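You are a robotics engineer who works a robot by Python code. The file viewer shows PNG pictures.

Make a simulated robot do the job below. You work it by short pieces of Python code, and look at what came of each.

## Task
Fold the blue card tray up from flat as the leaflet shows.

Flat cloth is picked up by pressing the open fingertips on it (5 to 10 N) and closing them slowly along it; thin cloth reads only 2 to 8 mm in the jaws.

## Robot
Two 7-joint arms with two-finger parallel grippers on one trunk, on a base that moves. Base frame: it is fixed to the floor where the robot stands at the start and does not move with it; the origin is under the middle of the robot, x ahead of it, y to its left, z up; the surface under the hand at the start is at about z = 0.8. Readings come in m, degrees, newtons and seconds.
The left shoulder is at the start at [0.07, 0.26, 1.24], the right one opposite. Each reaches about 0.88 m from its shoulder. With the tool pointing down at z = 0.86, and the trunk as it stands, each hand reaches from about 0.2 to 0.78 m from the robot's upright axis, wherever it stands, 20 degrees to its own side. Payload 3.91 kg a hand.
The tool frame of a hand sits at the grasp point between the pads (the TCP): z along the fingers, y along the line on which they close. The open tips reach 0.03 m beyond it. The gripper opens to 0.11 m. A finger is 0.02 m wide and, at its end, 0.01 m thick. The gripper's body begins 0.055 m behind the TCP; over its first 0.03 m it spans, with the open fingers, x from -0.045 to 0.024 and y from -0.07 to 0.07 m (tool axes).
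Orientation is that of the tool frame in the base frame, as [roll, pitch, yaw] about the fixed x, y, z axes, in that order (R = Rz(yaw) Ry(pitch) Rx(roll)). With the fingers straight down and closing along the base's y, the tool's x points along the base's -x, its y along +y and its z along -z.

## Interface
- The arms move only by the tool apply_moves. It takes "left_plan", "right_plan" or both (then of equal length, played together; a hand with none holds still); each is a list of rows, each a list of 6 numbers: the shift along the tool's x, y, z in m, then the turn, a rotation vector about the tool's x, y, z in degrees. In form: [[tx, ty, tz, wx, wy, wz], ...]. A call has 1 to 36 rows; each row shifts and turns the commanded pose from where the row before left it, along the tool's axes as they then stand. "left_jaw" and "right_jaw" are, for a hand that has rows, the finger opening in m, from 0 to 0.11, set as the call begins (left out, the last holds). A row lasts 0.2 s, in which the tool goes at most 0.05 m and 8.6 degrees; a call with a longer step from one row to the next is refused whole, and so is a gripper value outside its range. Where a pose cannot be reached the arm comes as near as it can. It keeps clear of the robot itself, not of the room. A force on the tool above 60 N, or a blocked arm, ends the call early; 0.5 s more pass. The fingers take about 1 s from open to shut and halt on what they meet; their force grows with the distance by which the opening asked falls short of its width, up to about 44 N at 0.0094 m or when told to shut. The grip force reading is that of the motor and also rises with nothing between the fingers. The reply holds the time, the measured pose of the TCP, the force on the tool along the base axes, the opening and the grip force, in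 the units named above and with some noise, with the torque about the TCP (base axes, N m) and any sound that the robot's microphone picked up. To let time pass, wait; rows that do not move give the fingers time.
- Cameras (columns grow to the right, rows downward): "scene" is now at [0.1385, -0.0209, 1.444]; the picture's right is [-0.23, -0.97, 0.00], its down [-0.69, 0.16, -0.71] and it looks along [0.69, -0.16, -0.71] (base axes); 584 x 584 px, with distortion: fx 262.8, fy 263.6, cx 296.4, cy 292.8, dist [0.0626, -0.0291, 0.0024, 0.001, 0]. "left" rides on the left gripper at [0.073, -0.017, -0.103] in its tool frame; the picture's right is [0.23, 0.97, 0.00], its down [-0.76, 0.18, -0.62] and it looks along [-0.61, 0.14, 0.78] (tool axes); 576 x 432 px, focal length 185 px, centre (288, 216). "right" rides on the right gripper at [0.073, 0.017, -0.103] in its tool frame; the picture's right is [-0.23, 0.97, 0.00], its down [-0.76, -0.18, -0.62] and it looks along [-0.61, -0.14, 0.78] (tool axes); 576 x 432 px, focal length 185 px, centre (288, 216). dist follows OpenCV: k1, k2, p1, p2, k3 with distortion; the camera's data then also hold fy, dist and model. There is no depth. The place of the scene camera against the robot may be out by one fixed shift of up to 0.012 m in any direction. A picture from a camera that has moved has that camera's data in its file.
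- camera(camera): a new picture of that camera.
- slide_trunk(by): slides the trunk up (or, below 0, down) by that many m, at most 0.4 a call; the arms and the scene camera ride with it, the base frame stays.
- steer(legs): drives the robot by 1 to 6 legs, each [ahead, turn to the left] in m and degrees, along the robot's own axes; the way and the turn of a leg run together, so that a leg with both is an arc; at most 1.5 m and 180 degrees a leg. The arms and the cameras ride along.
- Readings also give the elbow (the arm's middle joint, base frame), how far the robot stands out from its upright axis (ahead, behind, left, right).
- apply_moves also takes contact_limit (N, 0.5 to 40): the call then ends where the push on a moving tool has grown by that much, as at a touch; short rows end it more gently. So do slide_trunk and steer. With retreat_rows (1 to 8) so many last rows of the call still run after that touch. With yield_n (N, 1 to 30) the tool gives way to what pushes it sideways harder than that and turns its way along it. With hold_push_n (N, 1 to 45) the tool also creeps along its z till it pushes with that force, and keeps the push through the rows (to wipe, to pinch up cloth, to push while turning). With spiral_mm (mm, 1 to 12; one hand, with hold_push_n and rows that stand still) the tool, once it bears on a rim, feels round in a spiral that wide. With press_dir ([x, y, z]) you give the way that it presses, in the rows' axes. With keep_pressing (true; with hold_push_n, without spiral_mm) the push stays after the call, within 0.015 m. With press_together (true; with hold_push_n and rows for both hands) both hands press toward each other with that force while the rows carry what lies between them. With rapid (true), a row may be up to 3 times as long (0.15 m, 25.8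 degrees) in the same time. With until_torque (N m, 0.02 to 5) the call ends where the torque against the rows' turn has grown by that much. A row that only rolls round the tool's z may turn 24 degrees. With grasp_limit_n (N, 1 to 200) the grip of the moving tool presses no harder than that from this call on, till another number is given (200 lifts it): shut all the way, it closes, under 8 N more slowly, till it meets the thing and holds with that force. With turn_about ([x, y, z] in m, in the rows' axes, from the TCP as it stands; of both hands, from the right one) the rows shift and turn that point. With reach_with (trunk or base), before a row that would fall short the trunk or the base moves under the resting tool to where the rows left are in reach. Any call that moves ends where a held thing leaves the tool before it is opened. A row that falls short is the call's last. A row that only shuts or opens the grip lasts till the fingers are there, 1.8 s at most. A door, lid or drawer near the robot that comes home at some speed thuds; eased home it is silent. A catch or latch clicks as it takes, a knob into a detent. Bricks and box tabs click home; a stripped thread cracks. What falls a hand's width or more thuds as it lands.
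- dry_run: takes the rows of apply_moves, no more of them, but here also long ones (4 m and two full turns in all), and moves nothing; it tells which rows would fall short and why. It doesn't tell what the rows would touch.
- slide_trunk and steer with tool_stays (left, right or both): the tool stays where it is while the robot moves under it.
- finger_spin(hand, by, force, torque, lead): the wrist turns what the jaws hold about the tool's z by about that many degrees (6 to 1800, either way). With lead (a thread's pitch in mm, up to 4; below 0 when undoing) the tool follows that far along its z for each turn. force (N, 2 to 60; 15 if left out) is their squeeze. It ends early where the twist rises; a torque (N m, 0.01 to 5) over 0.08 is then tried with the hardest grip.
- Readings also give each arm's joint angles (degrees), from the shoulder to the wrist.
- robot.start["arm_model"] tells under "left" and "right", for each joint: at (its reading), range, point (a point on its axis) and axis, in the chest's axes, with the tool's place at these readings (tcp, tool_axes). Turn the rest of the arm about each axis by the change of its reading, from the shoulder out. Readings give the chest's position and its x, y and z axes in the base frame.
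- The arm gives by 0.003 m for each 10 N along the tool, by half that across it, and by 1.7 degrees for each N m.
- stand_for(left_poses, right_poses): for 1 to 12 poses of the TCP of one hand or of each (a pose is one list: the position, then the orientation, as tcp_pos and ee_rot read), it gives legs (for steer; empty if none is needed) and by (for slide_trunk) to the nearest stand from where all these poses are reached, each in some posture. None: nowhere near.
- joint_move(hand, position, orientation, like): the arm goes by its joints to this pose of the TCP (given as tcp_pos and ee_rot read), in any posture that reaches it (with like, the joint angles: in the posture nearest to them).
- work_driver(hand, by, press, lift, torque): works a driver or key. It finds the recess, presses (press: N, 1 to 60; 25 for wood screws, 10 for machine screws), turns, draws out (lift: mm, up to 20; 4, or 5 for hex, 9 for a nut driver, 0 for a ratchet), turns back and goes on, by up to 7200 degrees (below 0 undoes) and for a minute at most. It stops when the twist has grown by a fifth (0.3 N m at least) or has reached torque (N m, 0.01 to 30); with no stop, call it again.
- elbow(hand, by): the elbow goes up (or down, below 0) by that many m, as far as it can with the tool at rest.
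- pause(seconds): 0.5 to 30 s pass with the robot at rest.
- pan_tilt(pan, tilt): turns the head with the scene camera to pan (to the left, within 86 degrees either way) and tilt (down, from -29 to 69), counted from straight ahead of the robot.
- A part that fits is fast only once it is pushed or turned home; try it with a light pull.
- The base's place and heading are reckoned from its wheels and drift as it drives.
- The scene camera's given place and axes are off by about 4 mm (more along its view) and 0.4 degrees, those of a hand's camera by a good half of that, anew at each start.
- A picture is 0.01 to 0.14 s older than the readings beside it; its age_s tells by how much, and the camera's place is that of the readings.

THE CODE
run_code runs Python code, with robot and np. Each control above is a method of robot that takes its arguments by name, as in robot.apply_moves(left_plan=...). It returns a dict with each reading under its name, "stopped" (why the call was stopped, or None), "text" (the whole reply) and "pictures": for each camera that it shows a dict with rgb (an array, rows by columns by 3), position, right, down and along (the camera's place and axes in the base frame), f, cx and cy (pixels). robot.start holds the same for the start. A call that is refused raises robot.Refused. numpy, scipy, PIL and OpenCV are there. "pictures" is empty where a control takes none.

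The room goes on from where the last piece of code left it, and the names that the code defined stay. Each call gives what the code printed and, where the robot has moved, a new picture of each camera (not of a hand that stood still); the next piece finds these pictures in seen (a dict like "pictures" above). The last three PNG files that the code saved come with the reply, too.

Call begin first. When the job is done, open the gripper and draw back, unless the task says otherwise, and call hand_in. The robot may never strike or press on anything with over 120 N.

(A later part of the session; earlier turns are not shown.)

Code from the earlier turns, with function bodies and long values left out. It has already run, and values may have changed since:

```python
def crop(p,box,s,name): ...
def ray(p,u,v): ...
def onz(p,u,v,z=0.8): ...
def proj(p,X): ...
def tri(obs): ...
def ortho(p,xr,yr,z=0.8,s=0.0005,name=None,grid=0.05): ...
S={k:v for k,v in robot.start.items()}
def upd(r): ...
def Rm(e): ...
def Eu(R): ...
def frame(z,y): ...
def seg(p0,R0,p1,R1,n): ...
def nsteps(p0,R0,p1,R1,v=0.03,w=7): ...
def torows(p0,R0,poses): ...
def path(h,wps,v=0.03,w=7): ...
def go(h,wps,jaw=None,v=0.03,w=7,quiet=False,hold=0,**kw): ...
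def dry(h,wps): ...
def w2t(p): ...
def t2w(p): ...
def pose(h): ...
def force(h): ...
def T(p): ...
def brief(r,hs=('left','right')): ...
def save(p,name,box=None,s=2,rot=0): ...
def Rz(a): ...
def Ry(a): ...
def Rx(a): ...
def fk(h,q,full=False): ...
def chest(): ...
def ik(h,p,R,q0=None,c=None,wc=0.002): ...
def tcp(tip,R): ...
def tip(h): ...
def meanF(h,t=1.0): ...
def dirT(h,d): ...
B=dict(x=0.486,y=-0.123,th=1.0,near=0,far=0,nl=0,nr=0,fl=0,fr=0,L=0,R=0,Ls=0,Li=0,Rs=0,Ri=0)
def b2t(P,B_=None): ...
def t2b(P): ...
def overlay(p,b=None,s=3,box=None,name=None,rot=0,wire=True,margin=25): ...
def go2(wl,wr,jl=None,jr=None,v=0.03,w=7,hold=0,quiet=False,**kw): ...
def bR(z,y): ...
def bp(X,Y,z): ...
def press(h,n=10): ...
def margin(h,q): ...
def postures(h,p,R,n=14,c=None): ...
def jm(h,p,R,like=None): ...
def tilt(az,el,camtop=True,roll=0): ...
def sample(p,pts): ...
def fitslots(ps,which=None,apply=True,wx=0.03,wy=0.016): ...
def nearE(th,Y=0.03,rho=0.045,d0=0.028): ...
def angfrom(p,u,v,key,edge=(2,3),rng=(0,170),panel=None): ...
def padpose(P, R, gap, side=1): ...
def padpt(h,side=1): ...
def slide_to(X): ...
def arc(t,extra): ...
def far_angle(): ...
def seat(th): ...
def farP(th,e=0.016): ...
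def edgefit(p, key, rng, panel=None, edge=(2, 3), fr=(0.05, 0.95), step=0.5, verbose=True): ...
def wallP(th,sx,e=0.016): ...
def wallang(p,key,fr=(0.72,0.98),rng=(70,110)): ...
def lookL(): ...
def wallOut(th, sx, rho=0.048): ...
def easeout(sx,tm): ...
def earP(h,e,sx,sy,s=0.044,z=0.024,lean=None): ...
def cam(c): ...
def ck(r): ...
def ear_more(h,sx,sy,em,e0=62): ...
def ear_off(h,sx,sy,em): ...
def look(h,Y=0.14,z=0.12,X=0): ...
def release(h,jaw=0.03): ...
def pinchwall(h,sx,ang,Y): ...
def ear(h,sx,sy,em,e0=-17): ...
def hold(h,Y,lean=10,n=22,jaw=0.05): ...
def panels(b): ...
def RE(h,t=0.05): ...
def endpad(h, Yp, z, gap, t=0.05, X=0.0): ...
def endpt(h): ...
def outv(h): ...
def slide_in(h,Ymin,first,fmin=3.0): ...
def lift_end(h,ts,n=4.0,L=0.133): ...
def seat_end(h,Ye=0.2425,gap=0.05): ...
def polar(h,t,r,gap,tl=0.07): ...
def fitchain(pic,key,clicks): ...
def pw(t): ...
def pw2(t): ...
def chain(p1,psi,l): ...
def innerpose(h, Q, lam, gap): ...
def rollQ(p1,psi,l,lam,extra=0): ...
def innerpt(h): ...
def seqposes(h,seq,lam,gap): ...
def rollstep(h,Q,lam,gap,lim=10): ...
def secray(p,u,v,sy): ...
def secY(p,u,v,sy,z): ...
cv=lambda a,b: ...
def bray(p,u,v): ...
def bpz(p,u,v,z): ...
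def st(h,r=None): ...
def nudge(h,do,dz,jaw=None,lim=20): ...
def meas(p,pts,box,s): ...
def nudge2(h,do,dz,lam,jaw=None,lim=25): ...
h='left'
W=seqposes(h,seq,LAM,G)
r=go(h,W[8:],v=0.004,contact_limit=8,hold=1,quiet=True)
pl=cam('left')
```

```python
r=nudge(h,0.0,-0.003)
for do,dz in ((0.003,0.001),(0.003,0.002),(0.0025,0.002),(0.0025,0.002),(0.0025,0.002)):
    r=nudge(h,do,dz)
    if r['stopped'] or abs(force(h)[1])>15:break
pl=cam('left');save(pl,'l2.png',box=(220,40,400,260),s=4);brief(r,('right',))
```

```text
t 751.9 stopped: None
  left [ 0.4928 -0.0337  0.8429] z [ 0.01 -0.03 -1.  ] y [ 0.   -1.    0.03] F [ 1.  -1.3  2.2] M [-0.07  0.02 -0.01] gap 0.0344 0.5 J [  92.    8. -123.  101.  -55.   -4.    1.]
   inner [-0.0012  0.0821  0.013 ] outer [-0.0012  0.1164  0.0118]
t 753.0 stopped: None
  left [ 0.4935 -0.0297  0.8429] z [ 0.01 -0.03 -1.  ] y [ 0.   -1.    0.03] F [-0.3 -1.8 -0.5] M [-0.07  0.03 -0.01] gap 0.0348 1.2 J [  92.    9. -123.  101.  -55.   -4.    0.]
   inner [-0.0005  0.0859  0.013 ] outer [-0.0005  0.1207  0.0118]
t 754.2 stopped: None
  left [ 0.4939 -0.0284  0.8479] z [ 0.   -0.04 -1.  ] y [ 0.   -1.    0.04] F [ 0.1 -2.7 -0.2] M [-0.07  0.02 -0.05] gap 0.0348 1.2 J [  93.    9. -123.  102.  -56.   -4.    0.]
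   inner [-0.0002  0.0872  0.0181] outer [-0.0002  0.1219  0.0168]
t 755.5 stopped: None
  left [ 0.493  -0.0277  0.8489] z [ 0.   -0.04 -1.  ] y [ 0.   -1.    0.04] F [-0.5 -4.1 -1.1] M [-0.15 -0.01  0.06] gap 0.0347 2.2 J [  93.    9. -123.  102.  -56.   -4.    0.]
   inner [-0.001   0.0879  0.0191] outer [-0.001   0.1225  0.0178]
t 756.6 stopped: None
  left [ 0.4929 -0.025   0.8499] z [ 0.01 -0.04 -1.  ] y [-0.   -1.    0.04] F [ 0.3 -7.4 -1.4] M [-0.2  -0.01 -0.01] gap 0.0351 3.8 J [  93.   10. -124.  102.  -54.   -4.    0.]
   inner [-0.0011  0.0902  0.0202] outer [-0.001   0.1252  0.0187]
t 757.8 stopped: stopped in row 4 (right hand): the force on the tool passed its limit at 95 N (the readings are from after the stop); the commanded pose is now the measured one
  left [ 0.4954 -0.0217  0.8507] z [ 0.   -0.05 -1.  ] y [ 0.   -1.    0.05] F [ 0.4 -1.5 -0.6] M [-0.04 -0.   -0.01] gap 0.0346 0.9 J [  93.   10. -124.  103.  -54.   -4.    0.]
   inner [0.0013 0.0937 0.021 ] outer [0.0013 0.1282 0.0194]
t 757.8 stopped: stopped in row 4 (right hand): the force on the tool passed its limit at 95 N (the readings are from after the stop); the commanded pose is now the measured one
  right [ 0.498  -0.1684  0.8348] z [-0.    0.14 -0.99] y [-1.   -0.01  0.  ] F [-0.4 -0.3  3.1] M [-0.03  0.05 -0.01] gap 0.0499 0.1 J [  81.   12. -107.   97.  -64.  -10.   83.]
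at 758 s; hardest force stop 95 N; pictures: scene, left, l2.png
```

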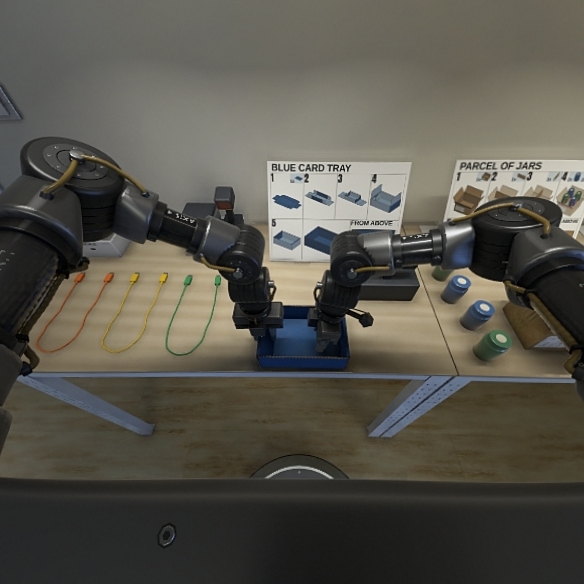

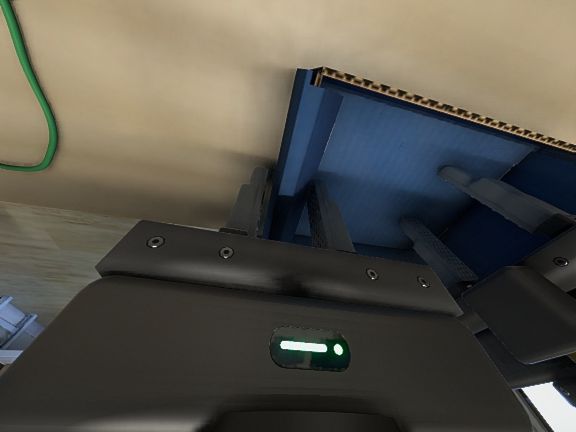

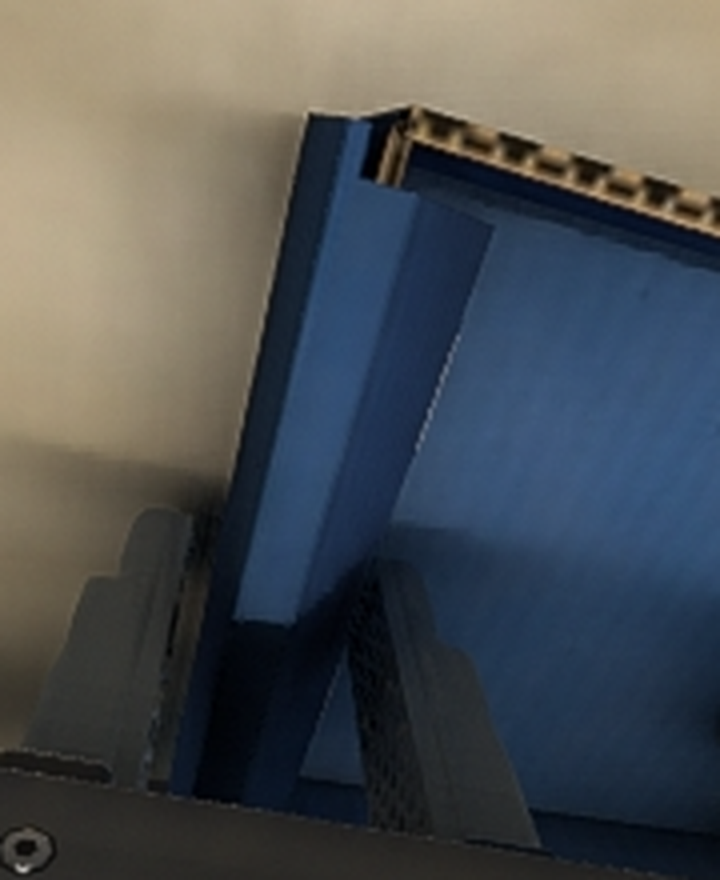

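```python
print(r['text'])
ps=cam('scene');save(ps,'s.png',box=(200,200,420,390),s=5)
pr=cam('right');save(pr,'r.png')
meas(pl,dict(wbot=(307,114,0.001),wtop=(347,119,0.067),hinge=(419,194,0.068),tab0=(460,336,0.005),tab1=(420,450,0.005)),(220,40),4)
```

```text
time: 757.8
left_tcp_pos: [0.6374, -0.1188, 0.8507]
left_ee_rot: [177.4, -0.1, -19.0]
left_contact_force: [-0.1, -1.6, -0.6]
left_mean force: [-3.41, -9.29, -2.56]
left_moment: [-0.04, 0.01, -0.01]
left_finger_gap: 0.0346
left_grasp_force: 0.9
left_joint angles: [93.0, 9.9, -123.7, 102.8, -54.3, -4.3, 0.0]
left_elbow: [0.6892, 0.0797, 1.2475]
right_tcp_pos: [0.5916, -0.2582, 0.8348]
right_ee_rot: [180.0, 7.8, -108.6]
right_contact_force: [-0.5, -0.1, 3.1]
right_mean force: [-0.82, -0.72, 34.66]
right_moment: [-0.01, 0.06, -0.01]
right_finger_gap: 0.0499
right_grasp_force: 0.1
right_joint angles: [80.7, 11.8, -107.2, 96.6, -64.1, -10.4, 82.9]
right_elbow: [0.4872, -0.4942, 1.1757]
left joints allow a turn about the tool's z of: [180.0, -180.0]
trunk travel left (down, up): [-0.755, 0.185]
robot x, y, heading: [0.1707, -0.0602, -18.4]
stands out: [0.563, 0.284, 0.368, 0.374]
chest position: [0.1683, -0.061, 1.2433]
chest axes: [[0.9482, -0.3178, -0.0006], [0.3178, 0.9482, -0.0002], [0.0006, 0.0, 1.0]]
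head pan, tilt: [0.0, 51.9]
stops so far: 1, the hardest at 95 N
stopped in row 4 (right hand): the force on the tool passed its limit at 95 N (the readings are from after the stop); the commanded pose is now the measured one
wbot [0.075  0.1181 0.    ]
wtop [0.0747 0.1199 0.066 ]
hinge [0.0709 0.1116 0.067 ]
tab0 [0.0503 0.0825 0.004 ]
tab1 [0.0285 0.0824 0.004 ]
at 758 s; pictures: s.png, r.png
```

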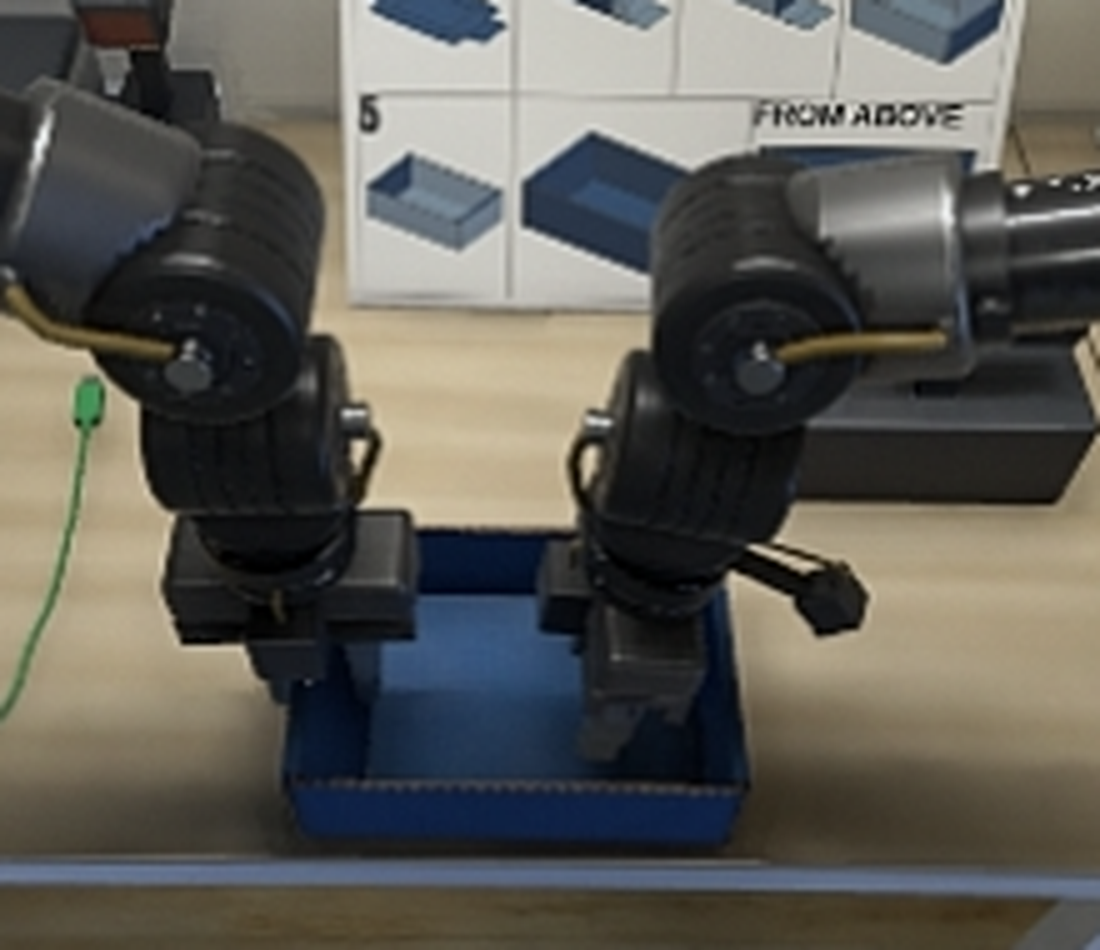

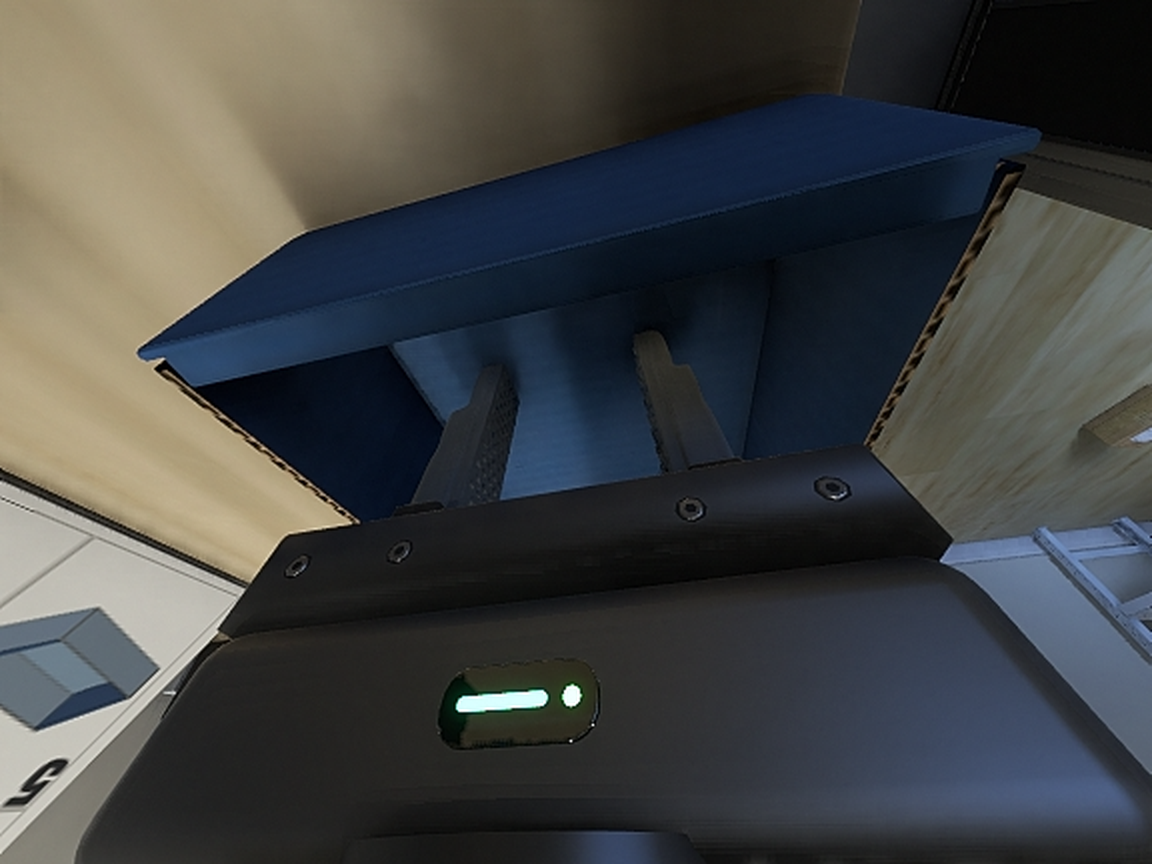

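```python
B['y']=yL=-0.127
p0,R0=pose('right')
ck(go('right',[(p0-0.02*R0[:,2],None)],v=0.005,hold=1))
p0,R0=pose('right')
ck(go('right',[(p0+np.array([0,0,0.09]),None),(p0+np.array([0,-0.09,0.11]),None)],v=0.02,hold=1))
st(h)
r=go(h,[innerpose(h,(0.081,0.0115),2.5,0.034)],v=0.002,w=1.5,contact_limit=8,hold=2,quiet=True);st(h,r)
pl=cam('left');save(pl,'l2.png',box=(220,40,400,260),s=4)
```

```text
t 759.3 stopped: None
  right [ 0.4979 -0.1718  0.8534] z [ 0.    0.14 -0.99] y [-1.   -0.01 -0.  ] F [-0.   0.1 -0.2] M [ 0.01  0.   -0.01] gap 0.0499 0.0 J [  82.   13. -106.   99.  -66.  -10.   84.]
t 761.9 stopped: None
  right [ 0.4998 -0.2607  0.9637] z [ 0.    0.14 -0.99] y [-1.   -0.01 -0.  ] F [ 0.4 -0.2 -0.5] M [0.02 0.01 0.01] gap 0.0499 0.0 J [  97.   27. -105.  115.  -69.    1.   87.]
   inner [0.0005 0.0851 0.0206] outer [0.0006 0.1189 0.0191]
t 764.1 stopped: None
  left [ 0.4902 -0.0276  0.8416] z [ 0.   -0.05 -1.  ] y [ 0.   -1.    0.05] F [ 0.8  0.7 -0.8] M [-0.01 -0.04  0.01] gap 0.0338 0.7 J [  92.    9. -124.  102.  -54.   -5.    0.]
   inner [-0.0039  0.0811  0.0119] outer [-0.0039  0.1149  0.0104]
at 764 s; pictures: scene, right, left, l2.png
```

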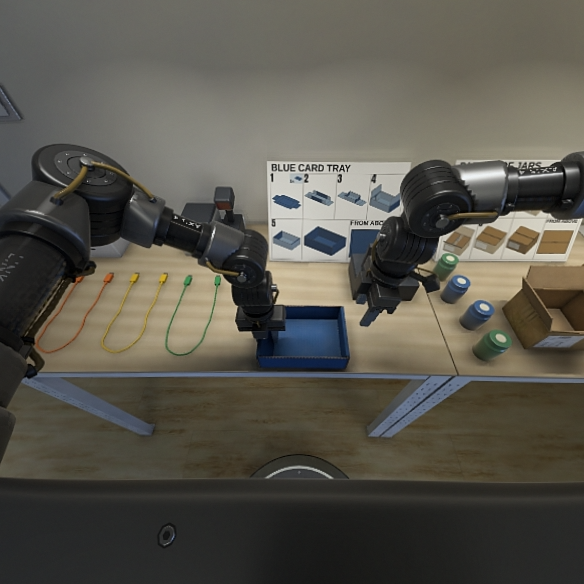

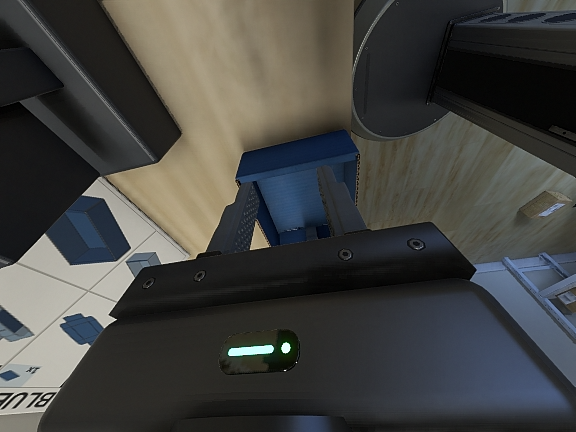

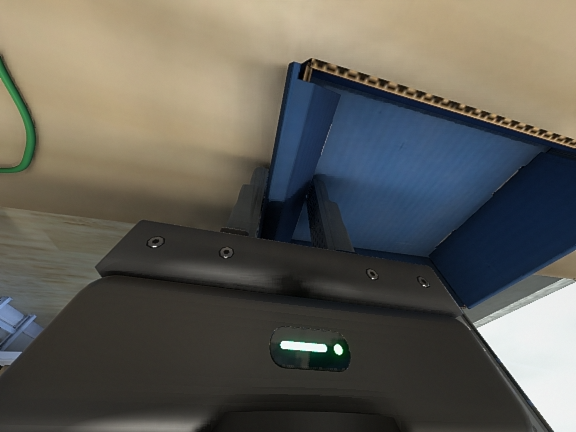

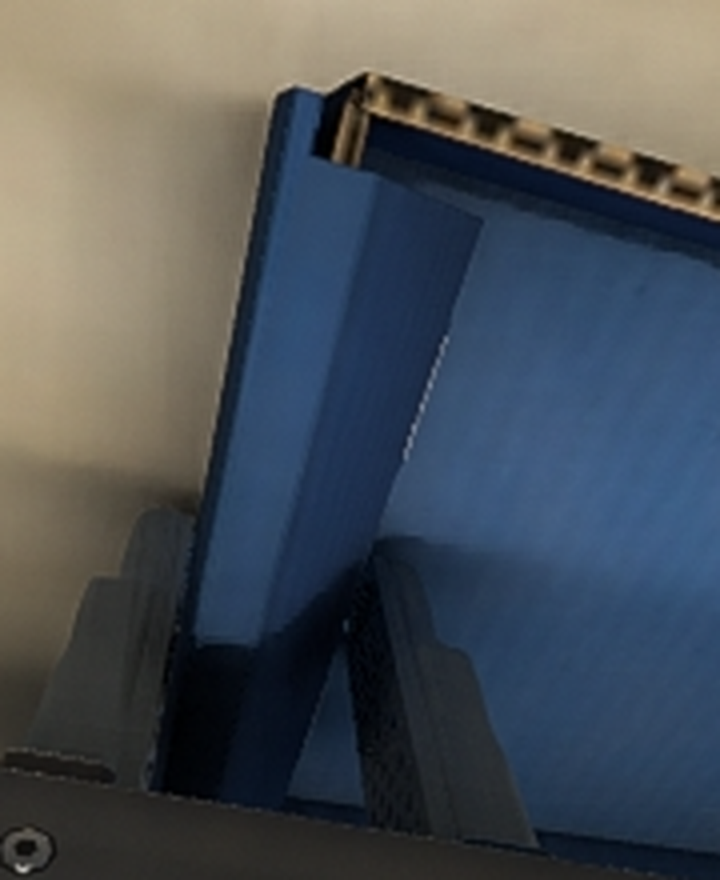

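```python
for g in (0.030,0.026,0.0225):
    r=go(h,[(pose(h)[0],None)],jaw=g,hold=4,quiet=True);st(h,r)
    if r['stopped'] or S[h+'_grasp_force']>18: break
pl=cam('left');save(pl,'l2.png',box=(220,40,400,260),s=4)
```

```text
t 765.5 stopped: None
  left [ 0.4901 -0.0277  0.8417] z [-0.   -0.04 -1.  ] y [ 0.   -1.    0.04] F [ 0.8  0.4 -0.4] M [ 0.   -0.01  0.03] gap 0.0297 0.6 J [  92.    9. -124.  102.  -54.   -5.   -0.]
   inner [-0.0042  0.0832  0.0119] outer [-0.0041  0.1129  0.0106]
t 766.9 stopped: None
  left [ 0.4902 -0.0277  0.8416] z [-0.   -0.04 -1.  ] y [ 0.   -1.    0.04] F [0.4 0.7 0.3] M [ 0.03 -0.01  0.01] gap 0.0268 4.6 J [  92.    9. -124.  102.  -54.   -5.   -0.]
   inner [-0.004   0.0846  0.0117] outer [-0.004   0.1114  0.0106]
t 768.3 stopped: None
  left [ 0.4904 -0.0277  0.8418] z [-0.   -0.05 -1.  ] y [ 0.   -1.    0.05] F [-0.8  1.   0.8] M [-0.13  0.04  0.01] gap 0.0249 9.6 J [  92.    9. -124.  102.  -54.   -5.   -0.]
   inner [-0.0039  0.0855  0.0119] outer [-0.0039  0.1104  0.0107]
at 768 s; pictures: scene, left, l2.png
```

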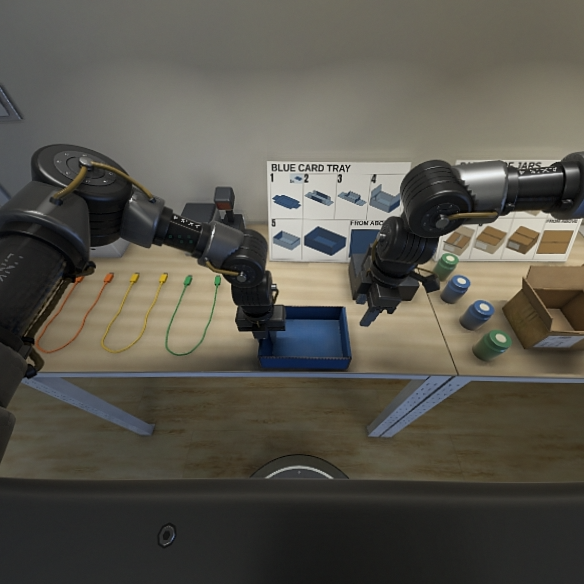

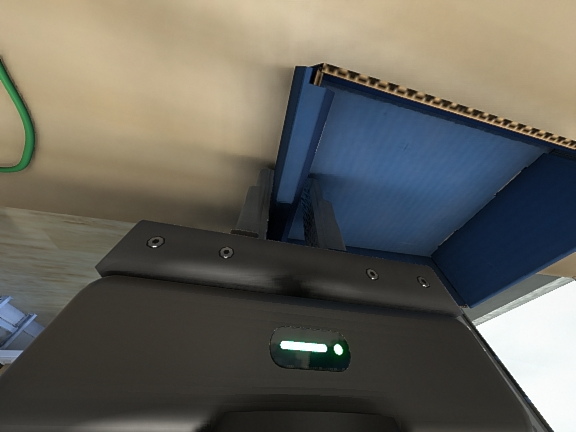

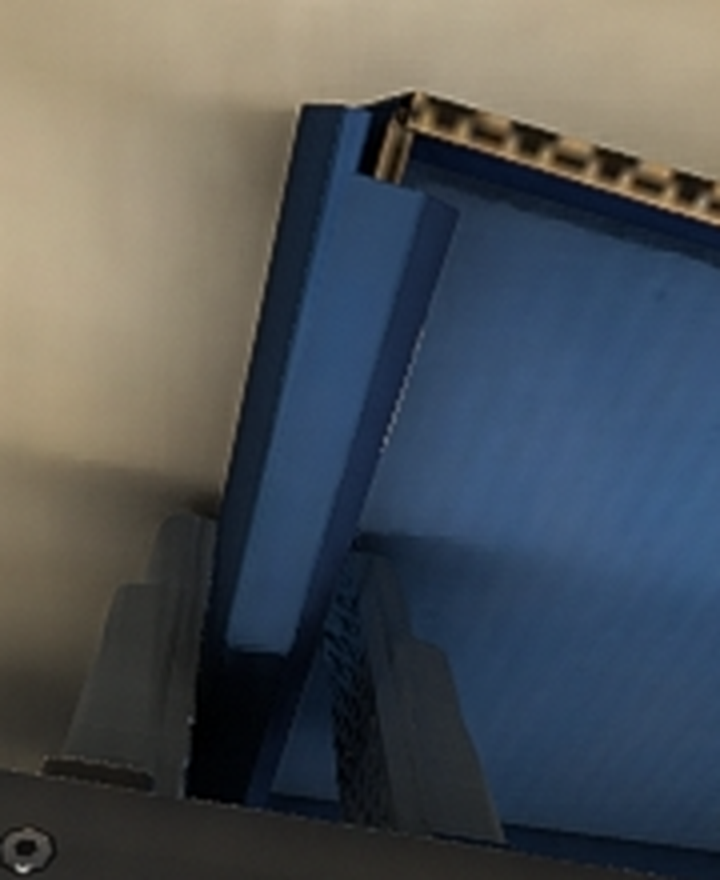

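```python
for g in (0.019,0.0155):
    r=go(h,[(pose(h)[0],None)],jaw=g,hold=5,quiet=True);st(h,r)
    if r['stopped'] or S[h+'_grasp_force']>24: break
pl=cam('left');save(pl,'l2.png',box=(220,40,400,260),s=4)
```

```text
t 769.9 stopped: None
  left [ 0.4904 -0.0278  0.8421] z [-0.   -0.05 -1.  ] y [ 0.   -1.    0.05] F [-0.7 -0.2  2.4] M [-0.17 -0.03 -0.02] gap 0.0228 15.3 J [  92.    9. -124.  102.  -54.   -5.   -0.]
   inner [-0.0038  0.0863  0.0122] outer [-0.0038  0.1091  0.011 ]
t 771.5 stopped: None
  left [ 0.4928 -0.0288  0.8433] z [-0.   -0.05 -1.  ] y [ 0.   -1.    0.05] F [0.4 0.  1.2] M [-0.23  0.08 -0.05] gap 0.0196 21.1 J [  92.    9. -124.  102.  -54.   -5.   -0.]
   inner [-0.0015  0.0869  0.0133] outer [-0.0014  0.1064  0.0123]
at 772 s; pictures: scene, left, l2.png
```

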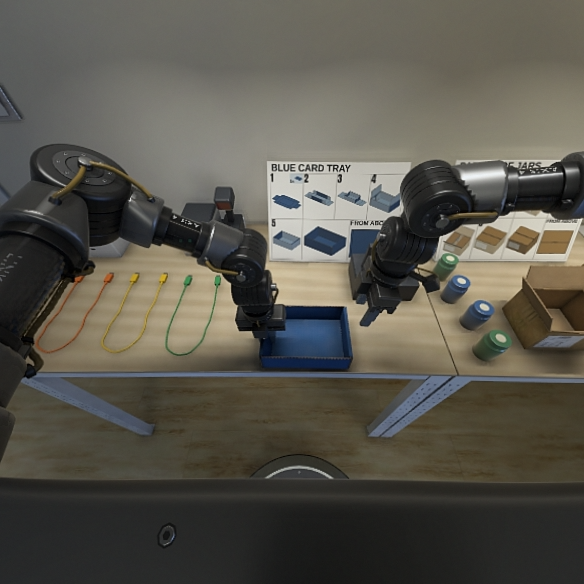

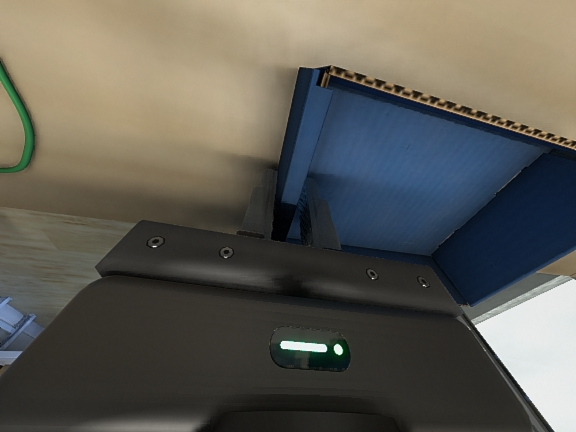

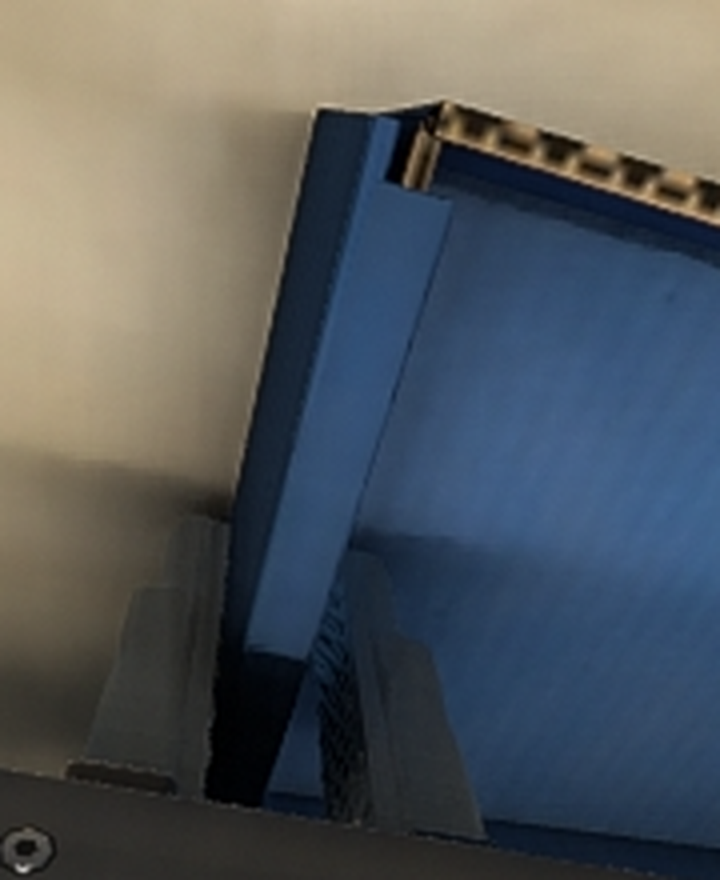

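```python
for g in (0.0235,0.0165,0.013):
    r=go(h,[(pose(h)[0],None)],jaw=g,hold=5,quiet=True);st(h,r)
    if r['stopped'] or S[h+'_grasp_force']>26: break
pl=cam('left');save(pl,'l2.png',box=(220,40,400,260),s=4)
```

```text
t 772.9 stopped: None
  left [ 0.4907 -0.0286  0.8404] z [-0.   -0.04 -1.  ] y [ 0.   -1.    0.04] F [ 0.2 -0.5 -0.2] M [ 0.01 -0.04  0.  ] gap 0.0238 0.1 J [  92.    9. -124.  102.  -54.   -5.   -0.]
   inner [-0.0035  0.0853  0.0104] outer [-0.0035  0.109   0.0094]
t 774.5 stopped: None
  left [ 0.4909 -0.0285  0.8405] z [-0.   -0.04 -1.  ] y [ 0.   -1.    0.04] F [-0.6 -0.4  1.3] M [ 0.02 -0.02  0.03] gap 0.0197 11.0 J [  92.    9. -124.  102.  -54.   -4.   -0.]
   inner [-0.0033  0.0874  0.0104] outer [-0.0033  0.107   0.0096]
t 776.1 stopped: None
  left [ 0.4911 -0.0286  0.8405] z [-0.   -0.05 -1.  ] y [ 0.   -1.    0.05] F [0.7 0.7 1.2] M [-0.07  0.06 -0.05] gap 0.0165 15.2 J [  92.    9. -124.  102.  -54.   -5.   -0.]
   inner [-0.0031  0.0888  0.0104] outer [-0.0031  0.1053  0.0097]
at 776 s; pictures: scene, left, l2.png
```

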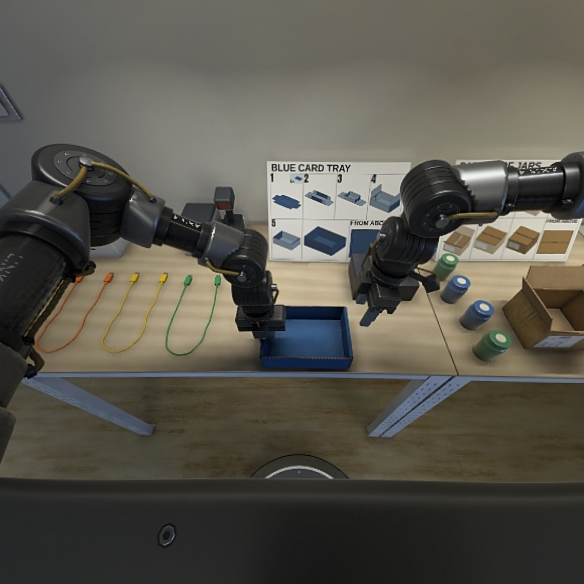

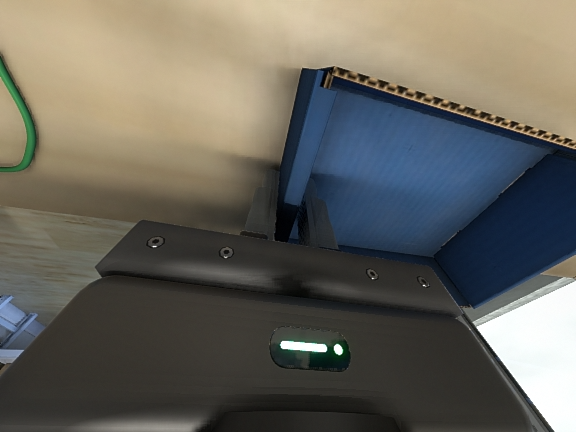

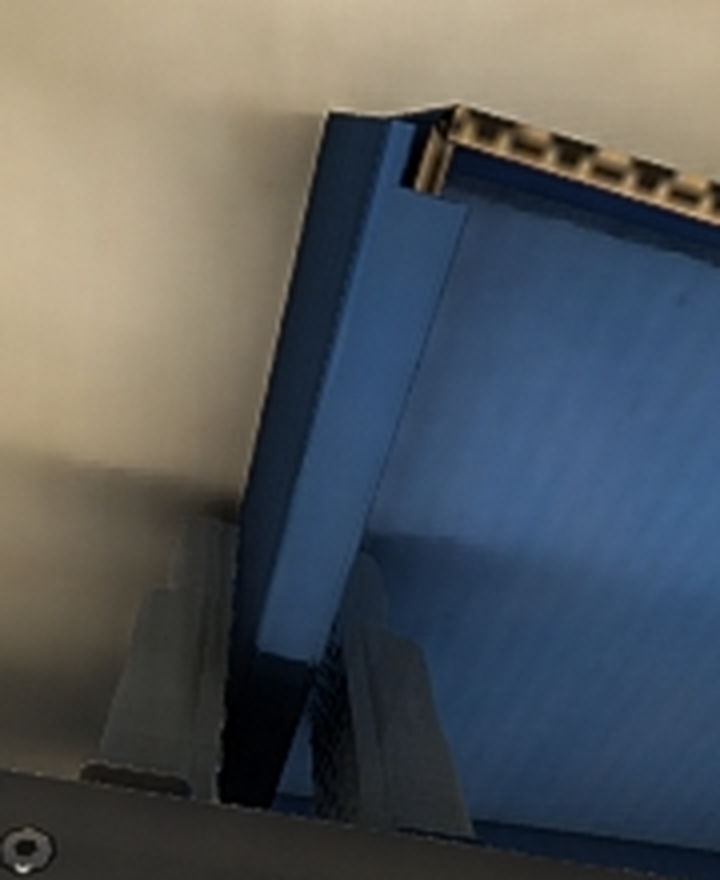

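```python
r=go(h,[(pose(h)[0],None)],jaw=0.021,hold=4,quiet=True);st(h,r)
r=nudge2(h,0,0.001,0.7,lim=8)
for g in (0.013,0.0095,0.005):
    r=go(h,[(pose(h)[0],None)],jaw=g,hold=5,quiet=True);st(h,r)
    if r['stopped'] or S[h+'_grasp_force']>26: break
pl=cam('left');save(pl,'l2.png',box=(220,40,400,260),s=4)
```

```text
t 777.5 stopped: None
  left [ 0.4912 -0.0286  0.8404] z [-0.   -0.05 -1.  ] y [ 0.   -1.    0.05] F [ 0.  -0.1  0.7] M [-0.03  0.01 -0.02] gap 0.0205 0.0 J [  92.    9. -124.  102.  -54.   -5.   -0.]
   inner [-0.003   0.0868  0.0104] outer [-0.0029  0.1072  0.0095]
t 778.9 stopped: None
  left [ 0.4921 -0.0289  0.8433] z [-0.   -0.01 -1.  ] y [ 0.01 -1.    0.01] F [ 0.3 -0.2  0.6] M [0.01 0.03 0.  ] gap 0.0205 0.0 J [  92.    8. -124.  101.  -56.   -4.    1.]
   inner [-0.0021  0.0875  0.0129] outer [-0.0022  0.108   0.0127]
t 780.7 stopped: None
  left [ 0.4922 -0.0288  0.8433] z [-0.   -0.02 -1.  ] y [ 0.01 -1.    0.02] F [0.7 0.8 0.5] M [-0.14 -0.06  0.  ] gap 0.0152 10.8 J [  92.    8. -124.  101.  -56.   -4.    1.]
   inner [-0.0021  0.09    0.013 ] outer [-0.0021  0.1052  0.0127]
t 782.3 stopped: None
  left [ 0.4918 -0.0289  0.8437] z [-0.   -0.02 -1.  ] y [ 0.01 -1.    0.02] F [0.8 1.1 1.3] M [-0.25 -0.08 -0.01] gap 0.0127 15.5 J [  92.    8. -124.  101.  -56.   -4.    1.]
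   inner [-0.0024  0.0913  0.0133] outer [-0.0024  0.104   0.0131]
t 783.9 stopped: None
  left [ 0.4922 -0.0285  0.8435] z [-0.   -0.01 -1.  ] y [ 0.01 -1.    0.01] F [0.7 0.9 0.8] M [ 0.08 -0.01  0.01] gap 0.009 17.4 J [  92.    7. -124.  101.  -56.   -4.    2.]
   inner [-0.002   0.0938  0.013 ] outer [-0.0021  0.1028  0.013 ]
at 784 s; pictures: scene, left, l2.png
```

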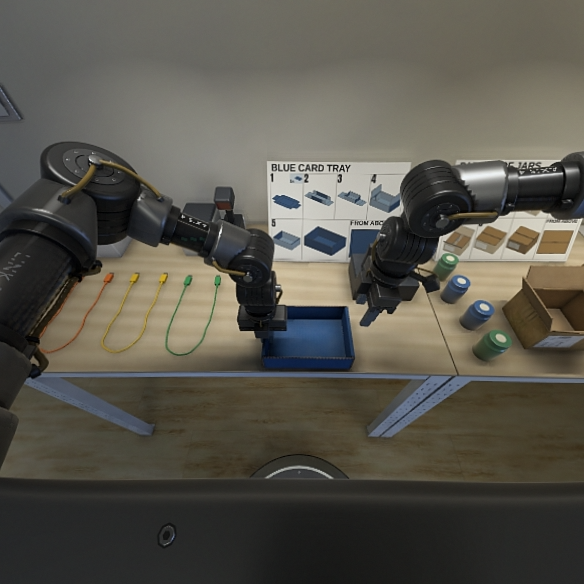

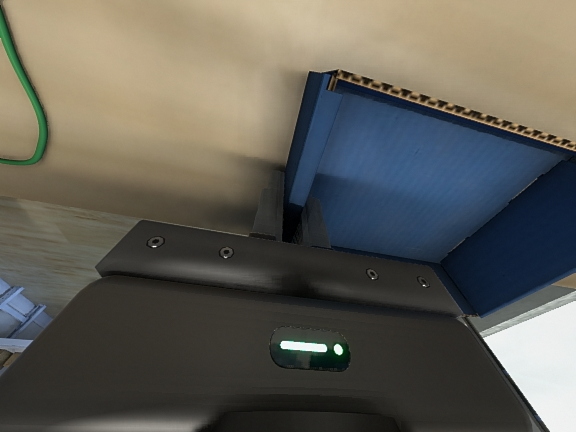

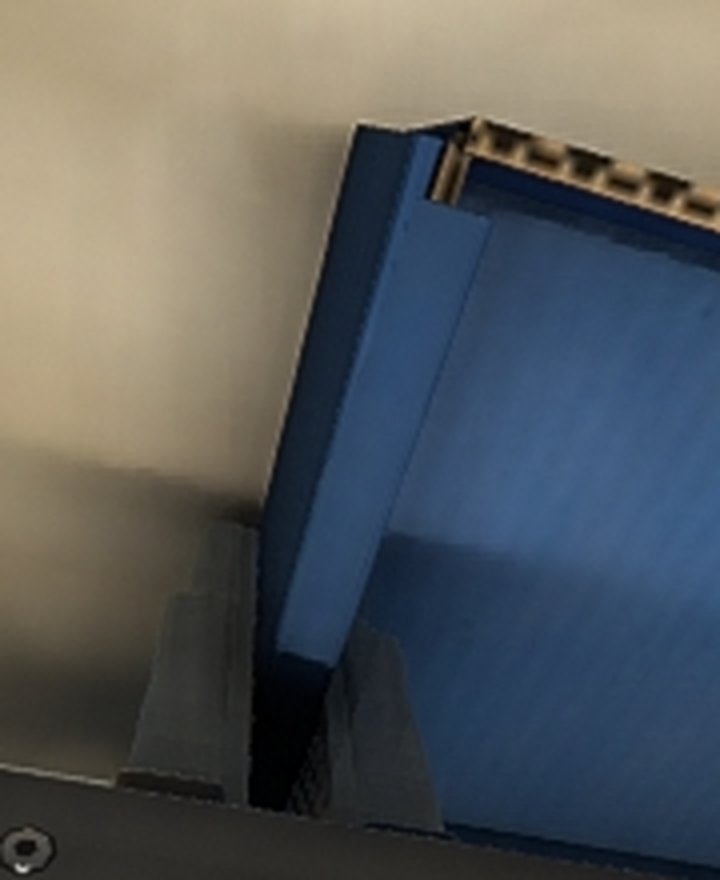

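```python
r=go(h,[(pose(h)[0],None)],jaw=0.03,hold=6,quiet=True);st(h,r)
pl=cam('left');save(pl,'l2.png',box=(220,40,400,260),s=4)
```

```text
t 785.9 stopped: None
  left [ 0.492  -0.0282  0.8426] z [ 0.   -0.01 -1.  ] y [ 0.01 -1.    0.01] F [0.3 0.2 0.8] M [0.03 0.02 0.02] gap 0.0301 0.0 J [  92.    8. -124.  101.  -56.   -4.    1.]
   inner [-0.002   0.0834  0.0123] outer [-0.0022  0.1135  0.0119]
at 786 s; pictures: scene, left, l2.png
```

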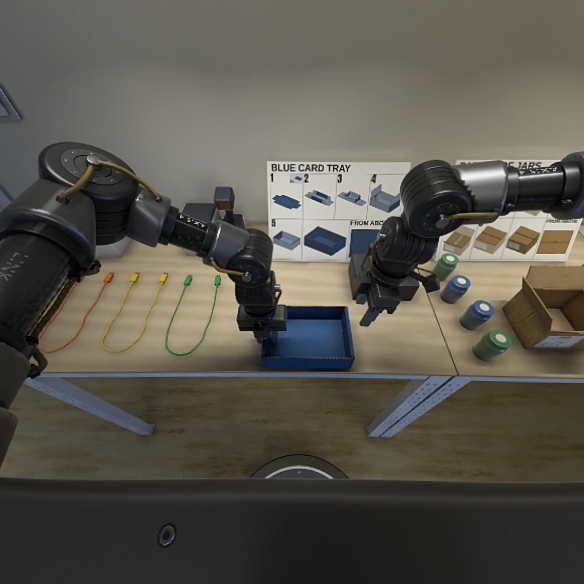

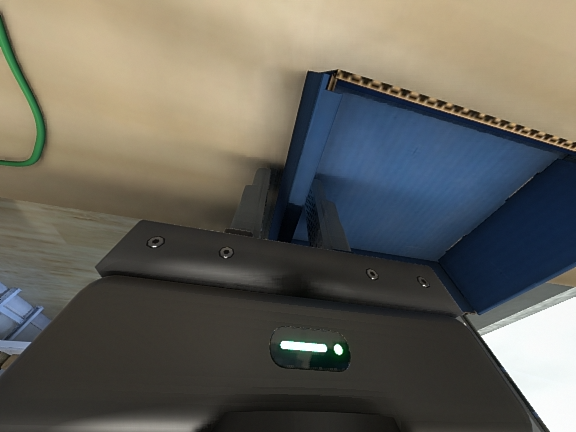

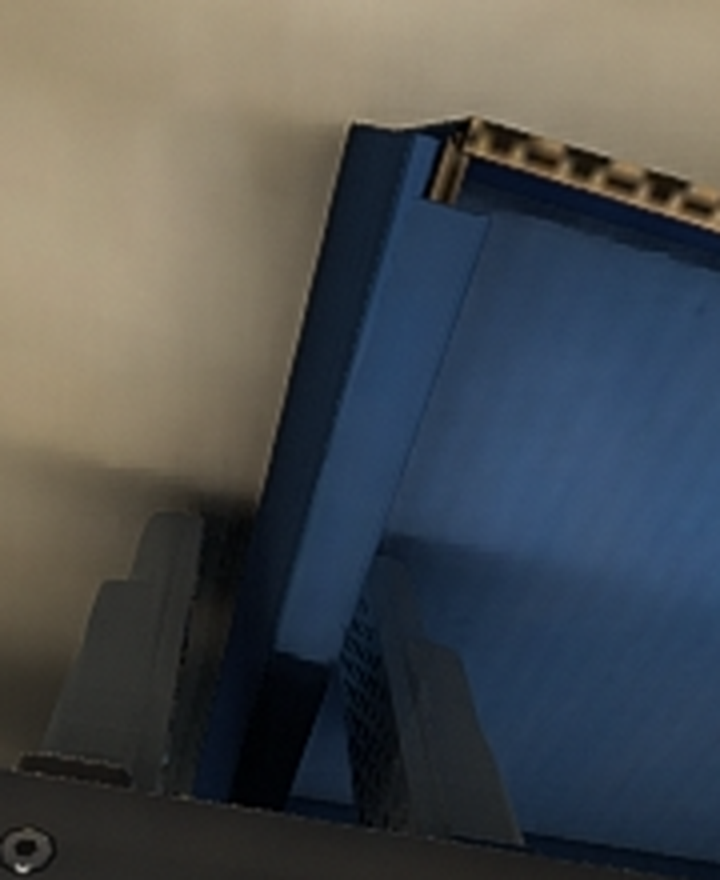

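```python
r=go(h,[(pose(h)[0],None)],jaw=0.014,hold=3,quiet=True);st(h,r)
r=nudge2(h,0,0.0,0.0,lim=8)
r=go(h,[(pose(h)[0],None)],jaw=0.0035,hold=6,quiet=True);st(h,r)
r=go(h,[(pose(h)[0],None)],jaw=0.028,hold=6,quiet=True);st(h,r)
pl=cam('left');save(pl,'l2.png',box=(220,40,400,260),s=4)
```

```text
t 787.6 stopped: None
  left [ 0.4918 -0.0287  0.8414] z [ 0.   -0.01 -1.  ] y [ 0.01 -1.    0.01] F [ 0.1 -0.5 -0.1] M [-0.02  0.    0.  ] gap 0.0138 0.1 J [  92.    8. -124.  101.  -56.   -4.    1.]
   inner [-0.0023  0.091   0.011 ] outer [-0.0024  0.1048  0.0108]
t 788.8 stopped: None
  left [ 0.4913 -0.0295  0.8433] z [ 0.    0.01 -1.  ] y [ 0.   -1.   -0.01] F [ 0.2  0.3 -0.6] M [-0.04  0.01 -0.01] gap 0.0138 0.1 J [  92.    7. -124.  100.  -57.   -4.    1.]
   inner [-0.0029  0.0908  0.0128] outer [-0.0028  0.1046  0.0128]
t 790.6 stopped: None
  left [ 0.4916 -0.0293  0.8432] z [-0.  0. -1.] y [ 0. -1. -0.] F [ 0.2 -0.2  0. ] M [-0.1   0.05  0.03] gap 0.0084 27.1 J [  92.    7. -124.  100.  -56.   -4.    1.]
   inner [-0.0026  0.0936  0.0127] outer [-0.0026  0.102   0.0127]
t 792.6 stopped: None
  left [ 0.4924 -0.0294  0.8424] z [-0.  0. -1.] y [ 0. -1. -0.] F [0.3 0.4 0.2] M [-0.03 -0.   -0.02] gap 0.0276 0.0 J [  92.    7. -124.  100.  -56.   -4.    1.]
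   inner [-0.0018  0.0839  0.0119] outer [-0.0018  0.1115  0.0119]
at 793 s; pictures: scene, l2.png
```

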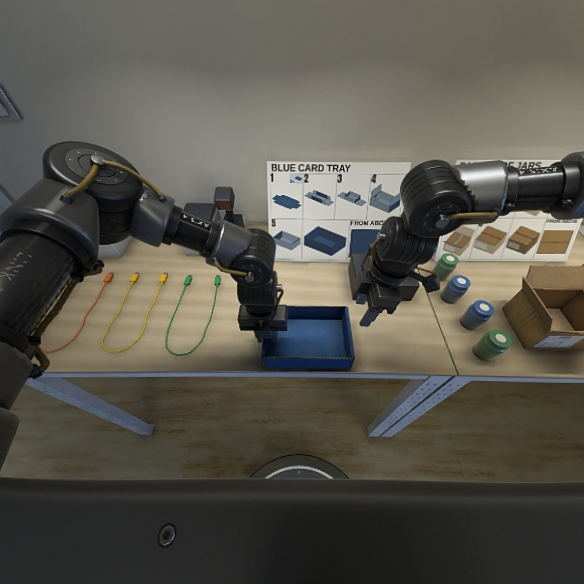

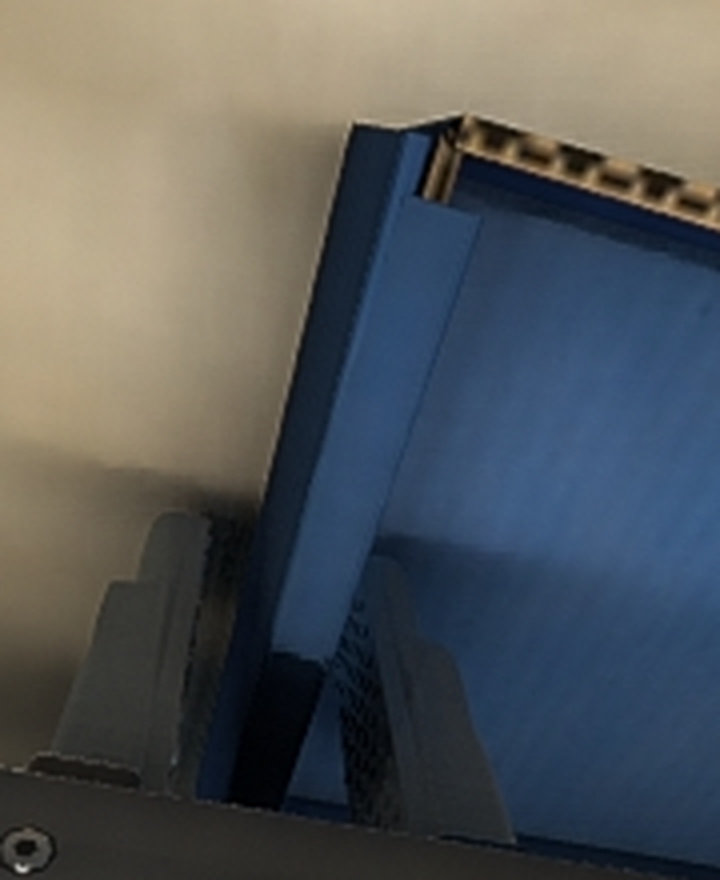

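```python
B['y']=-0.127-0.009;B['x']=0.494;B.update(L=90,Ls=90,Li=90)
p0,R0=pose(h)
r=go(h,[(p0+np.array([0,0,0.07]),None)],v=0.012,contact_limit=5,hold=1,quiet=True);st(h,r);ck(r)
R=RE(h,0.15)
ck(go(h,[(tcp(bp(0,0.22,0.14),R),R)],hold=1,quiet=True))
l=np.radians(20);R=bR([0,np.sin(l),-np.cos(l)],[-1,0,0])
wps=[(tcp(bp(0,0.06,0.11),R),R)]
dry('right',wps);ck(go('right',wps,jaw=0.04,hold=2))
pr=cam('right');overlay(pr,name='r.png',s=None)
```

```text
t 795.9 stopped: None
  left [ 0.4919 -0.0289  0.9134] z [-0.  0. -1.] y [ 0. -1. -0.] F [-0.8  0.1  0.2] M [-0.01 -0.    0.04] gap 0.0276 0.1 J [ 100.    8. -120.  107.  -60.    2.    6.]
   inner [-0.0018  0.0934  0.0829] outer [-0.0017  0.121   0.0829]
every row is in reach
t 799.5 stopped: None
  right [ 0.4951 -0.0865  0.9378] z [-0.    0.34 -0.94] y [-1.   -0.01  0.  ] F [0.4 0.4 0.6] M [ 0.01  0.03 -0.01] gap 0.0396 0.0 J [  89.    9. -100.  102.  -60.   -4.   92.]
at 800 s; pictures: scene, right, left, r.png
```

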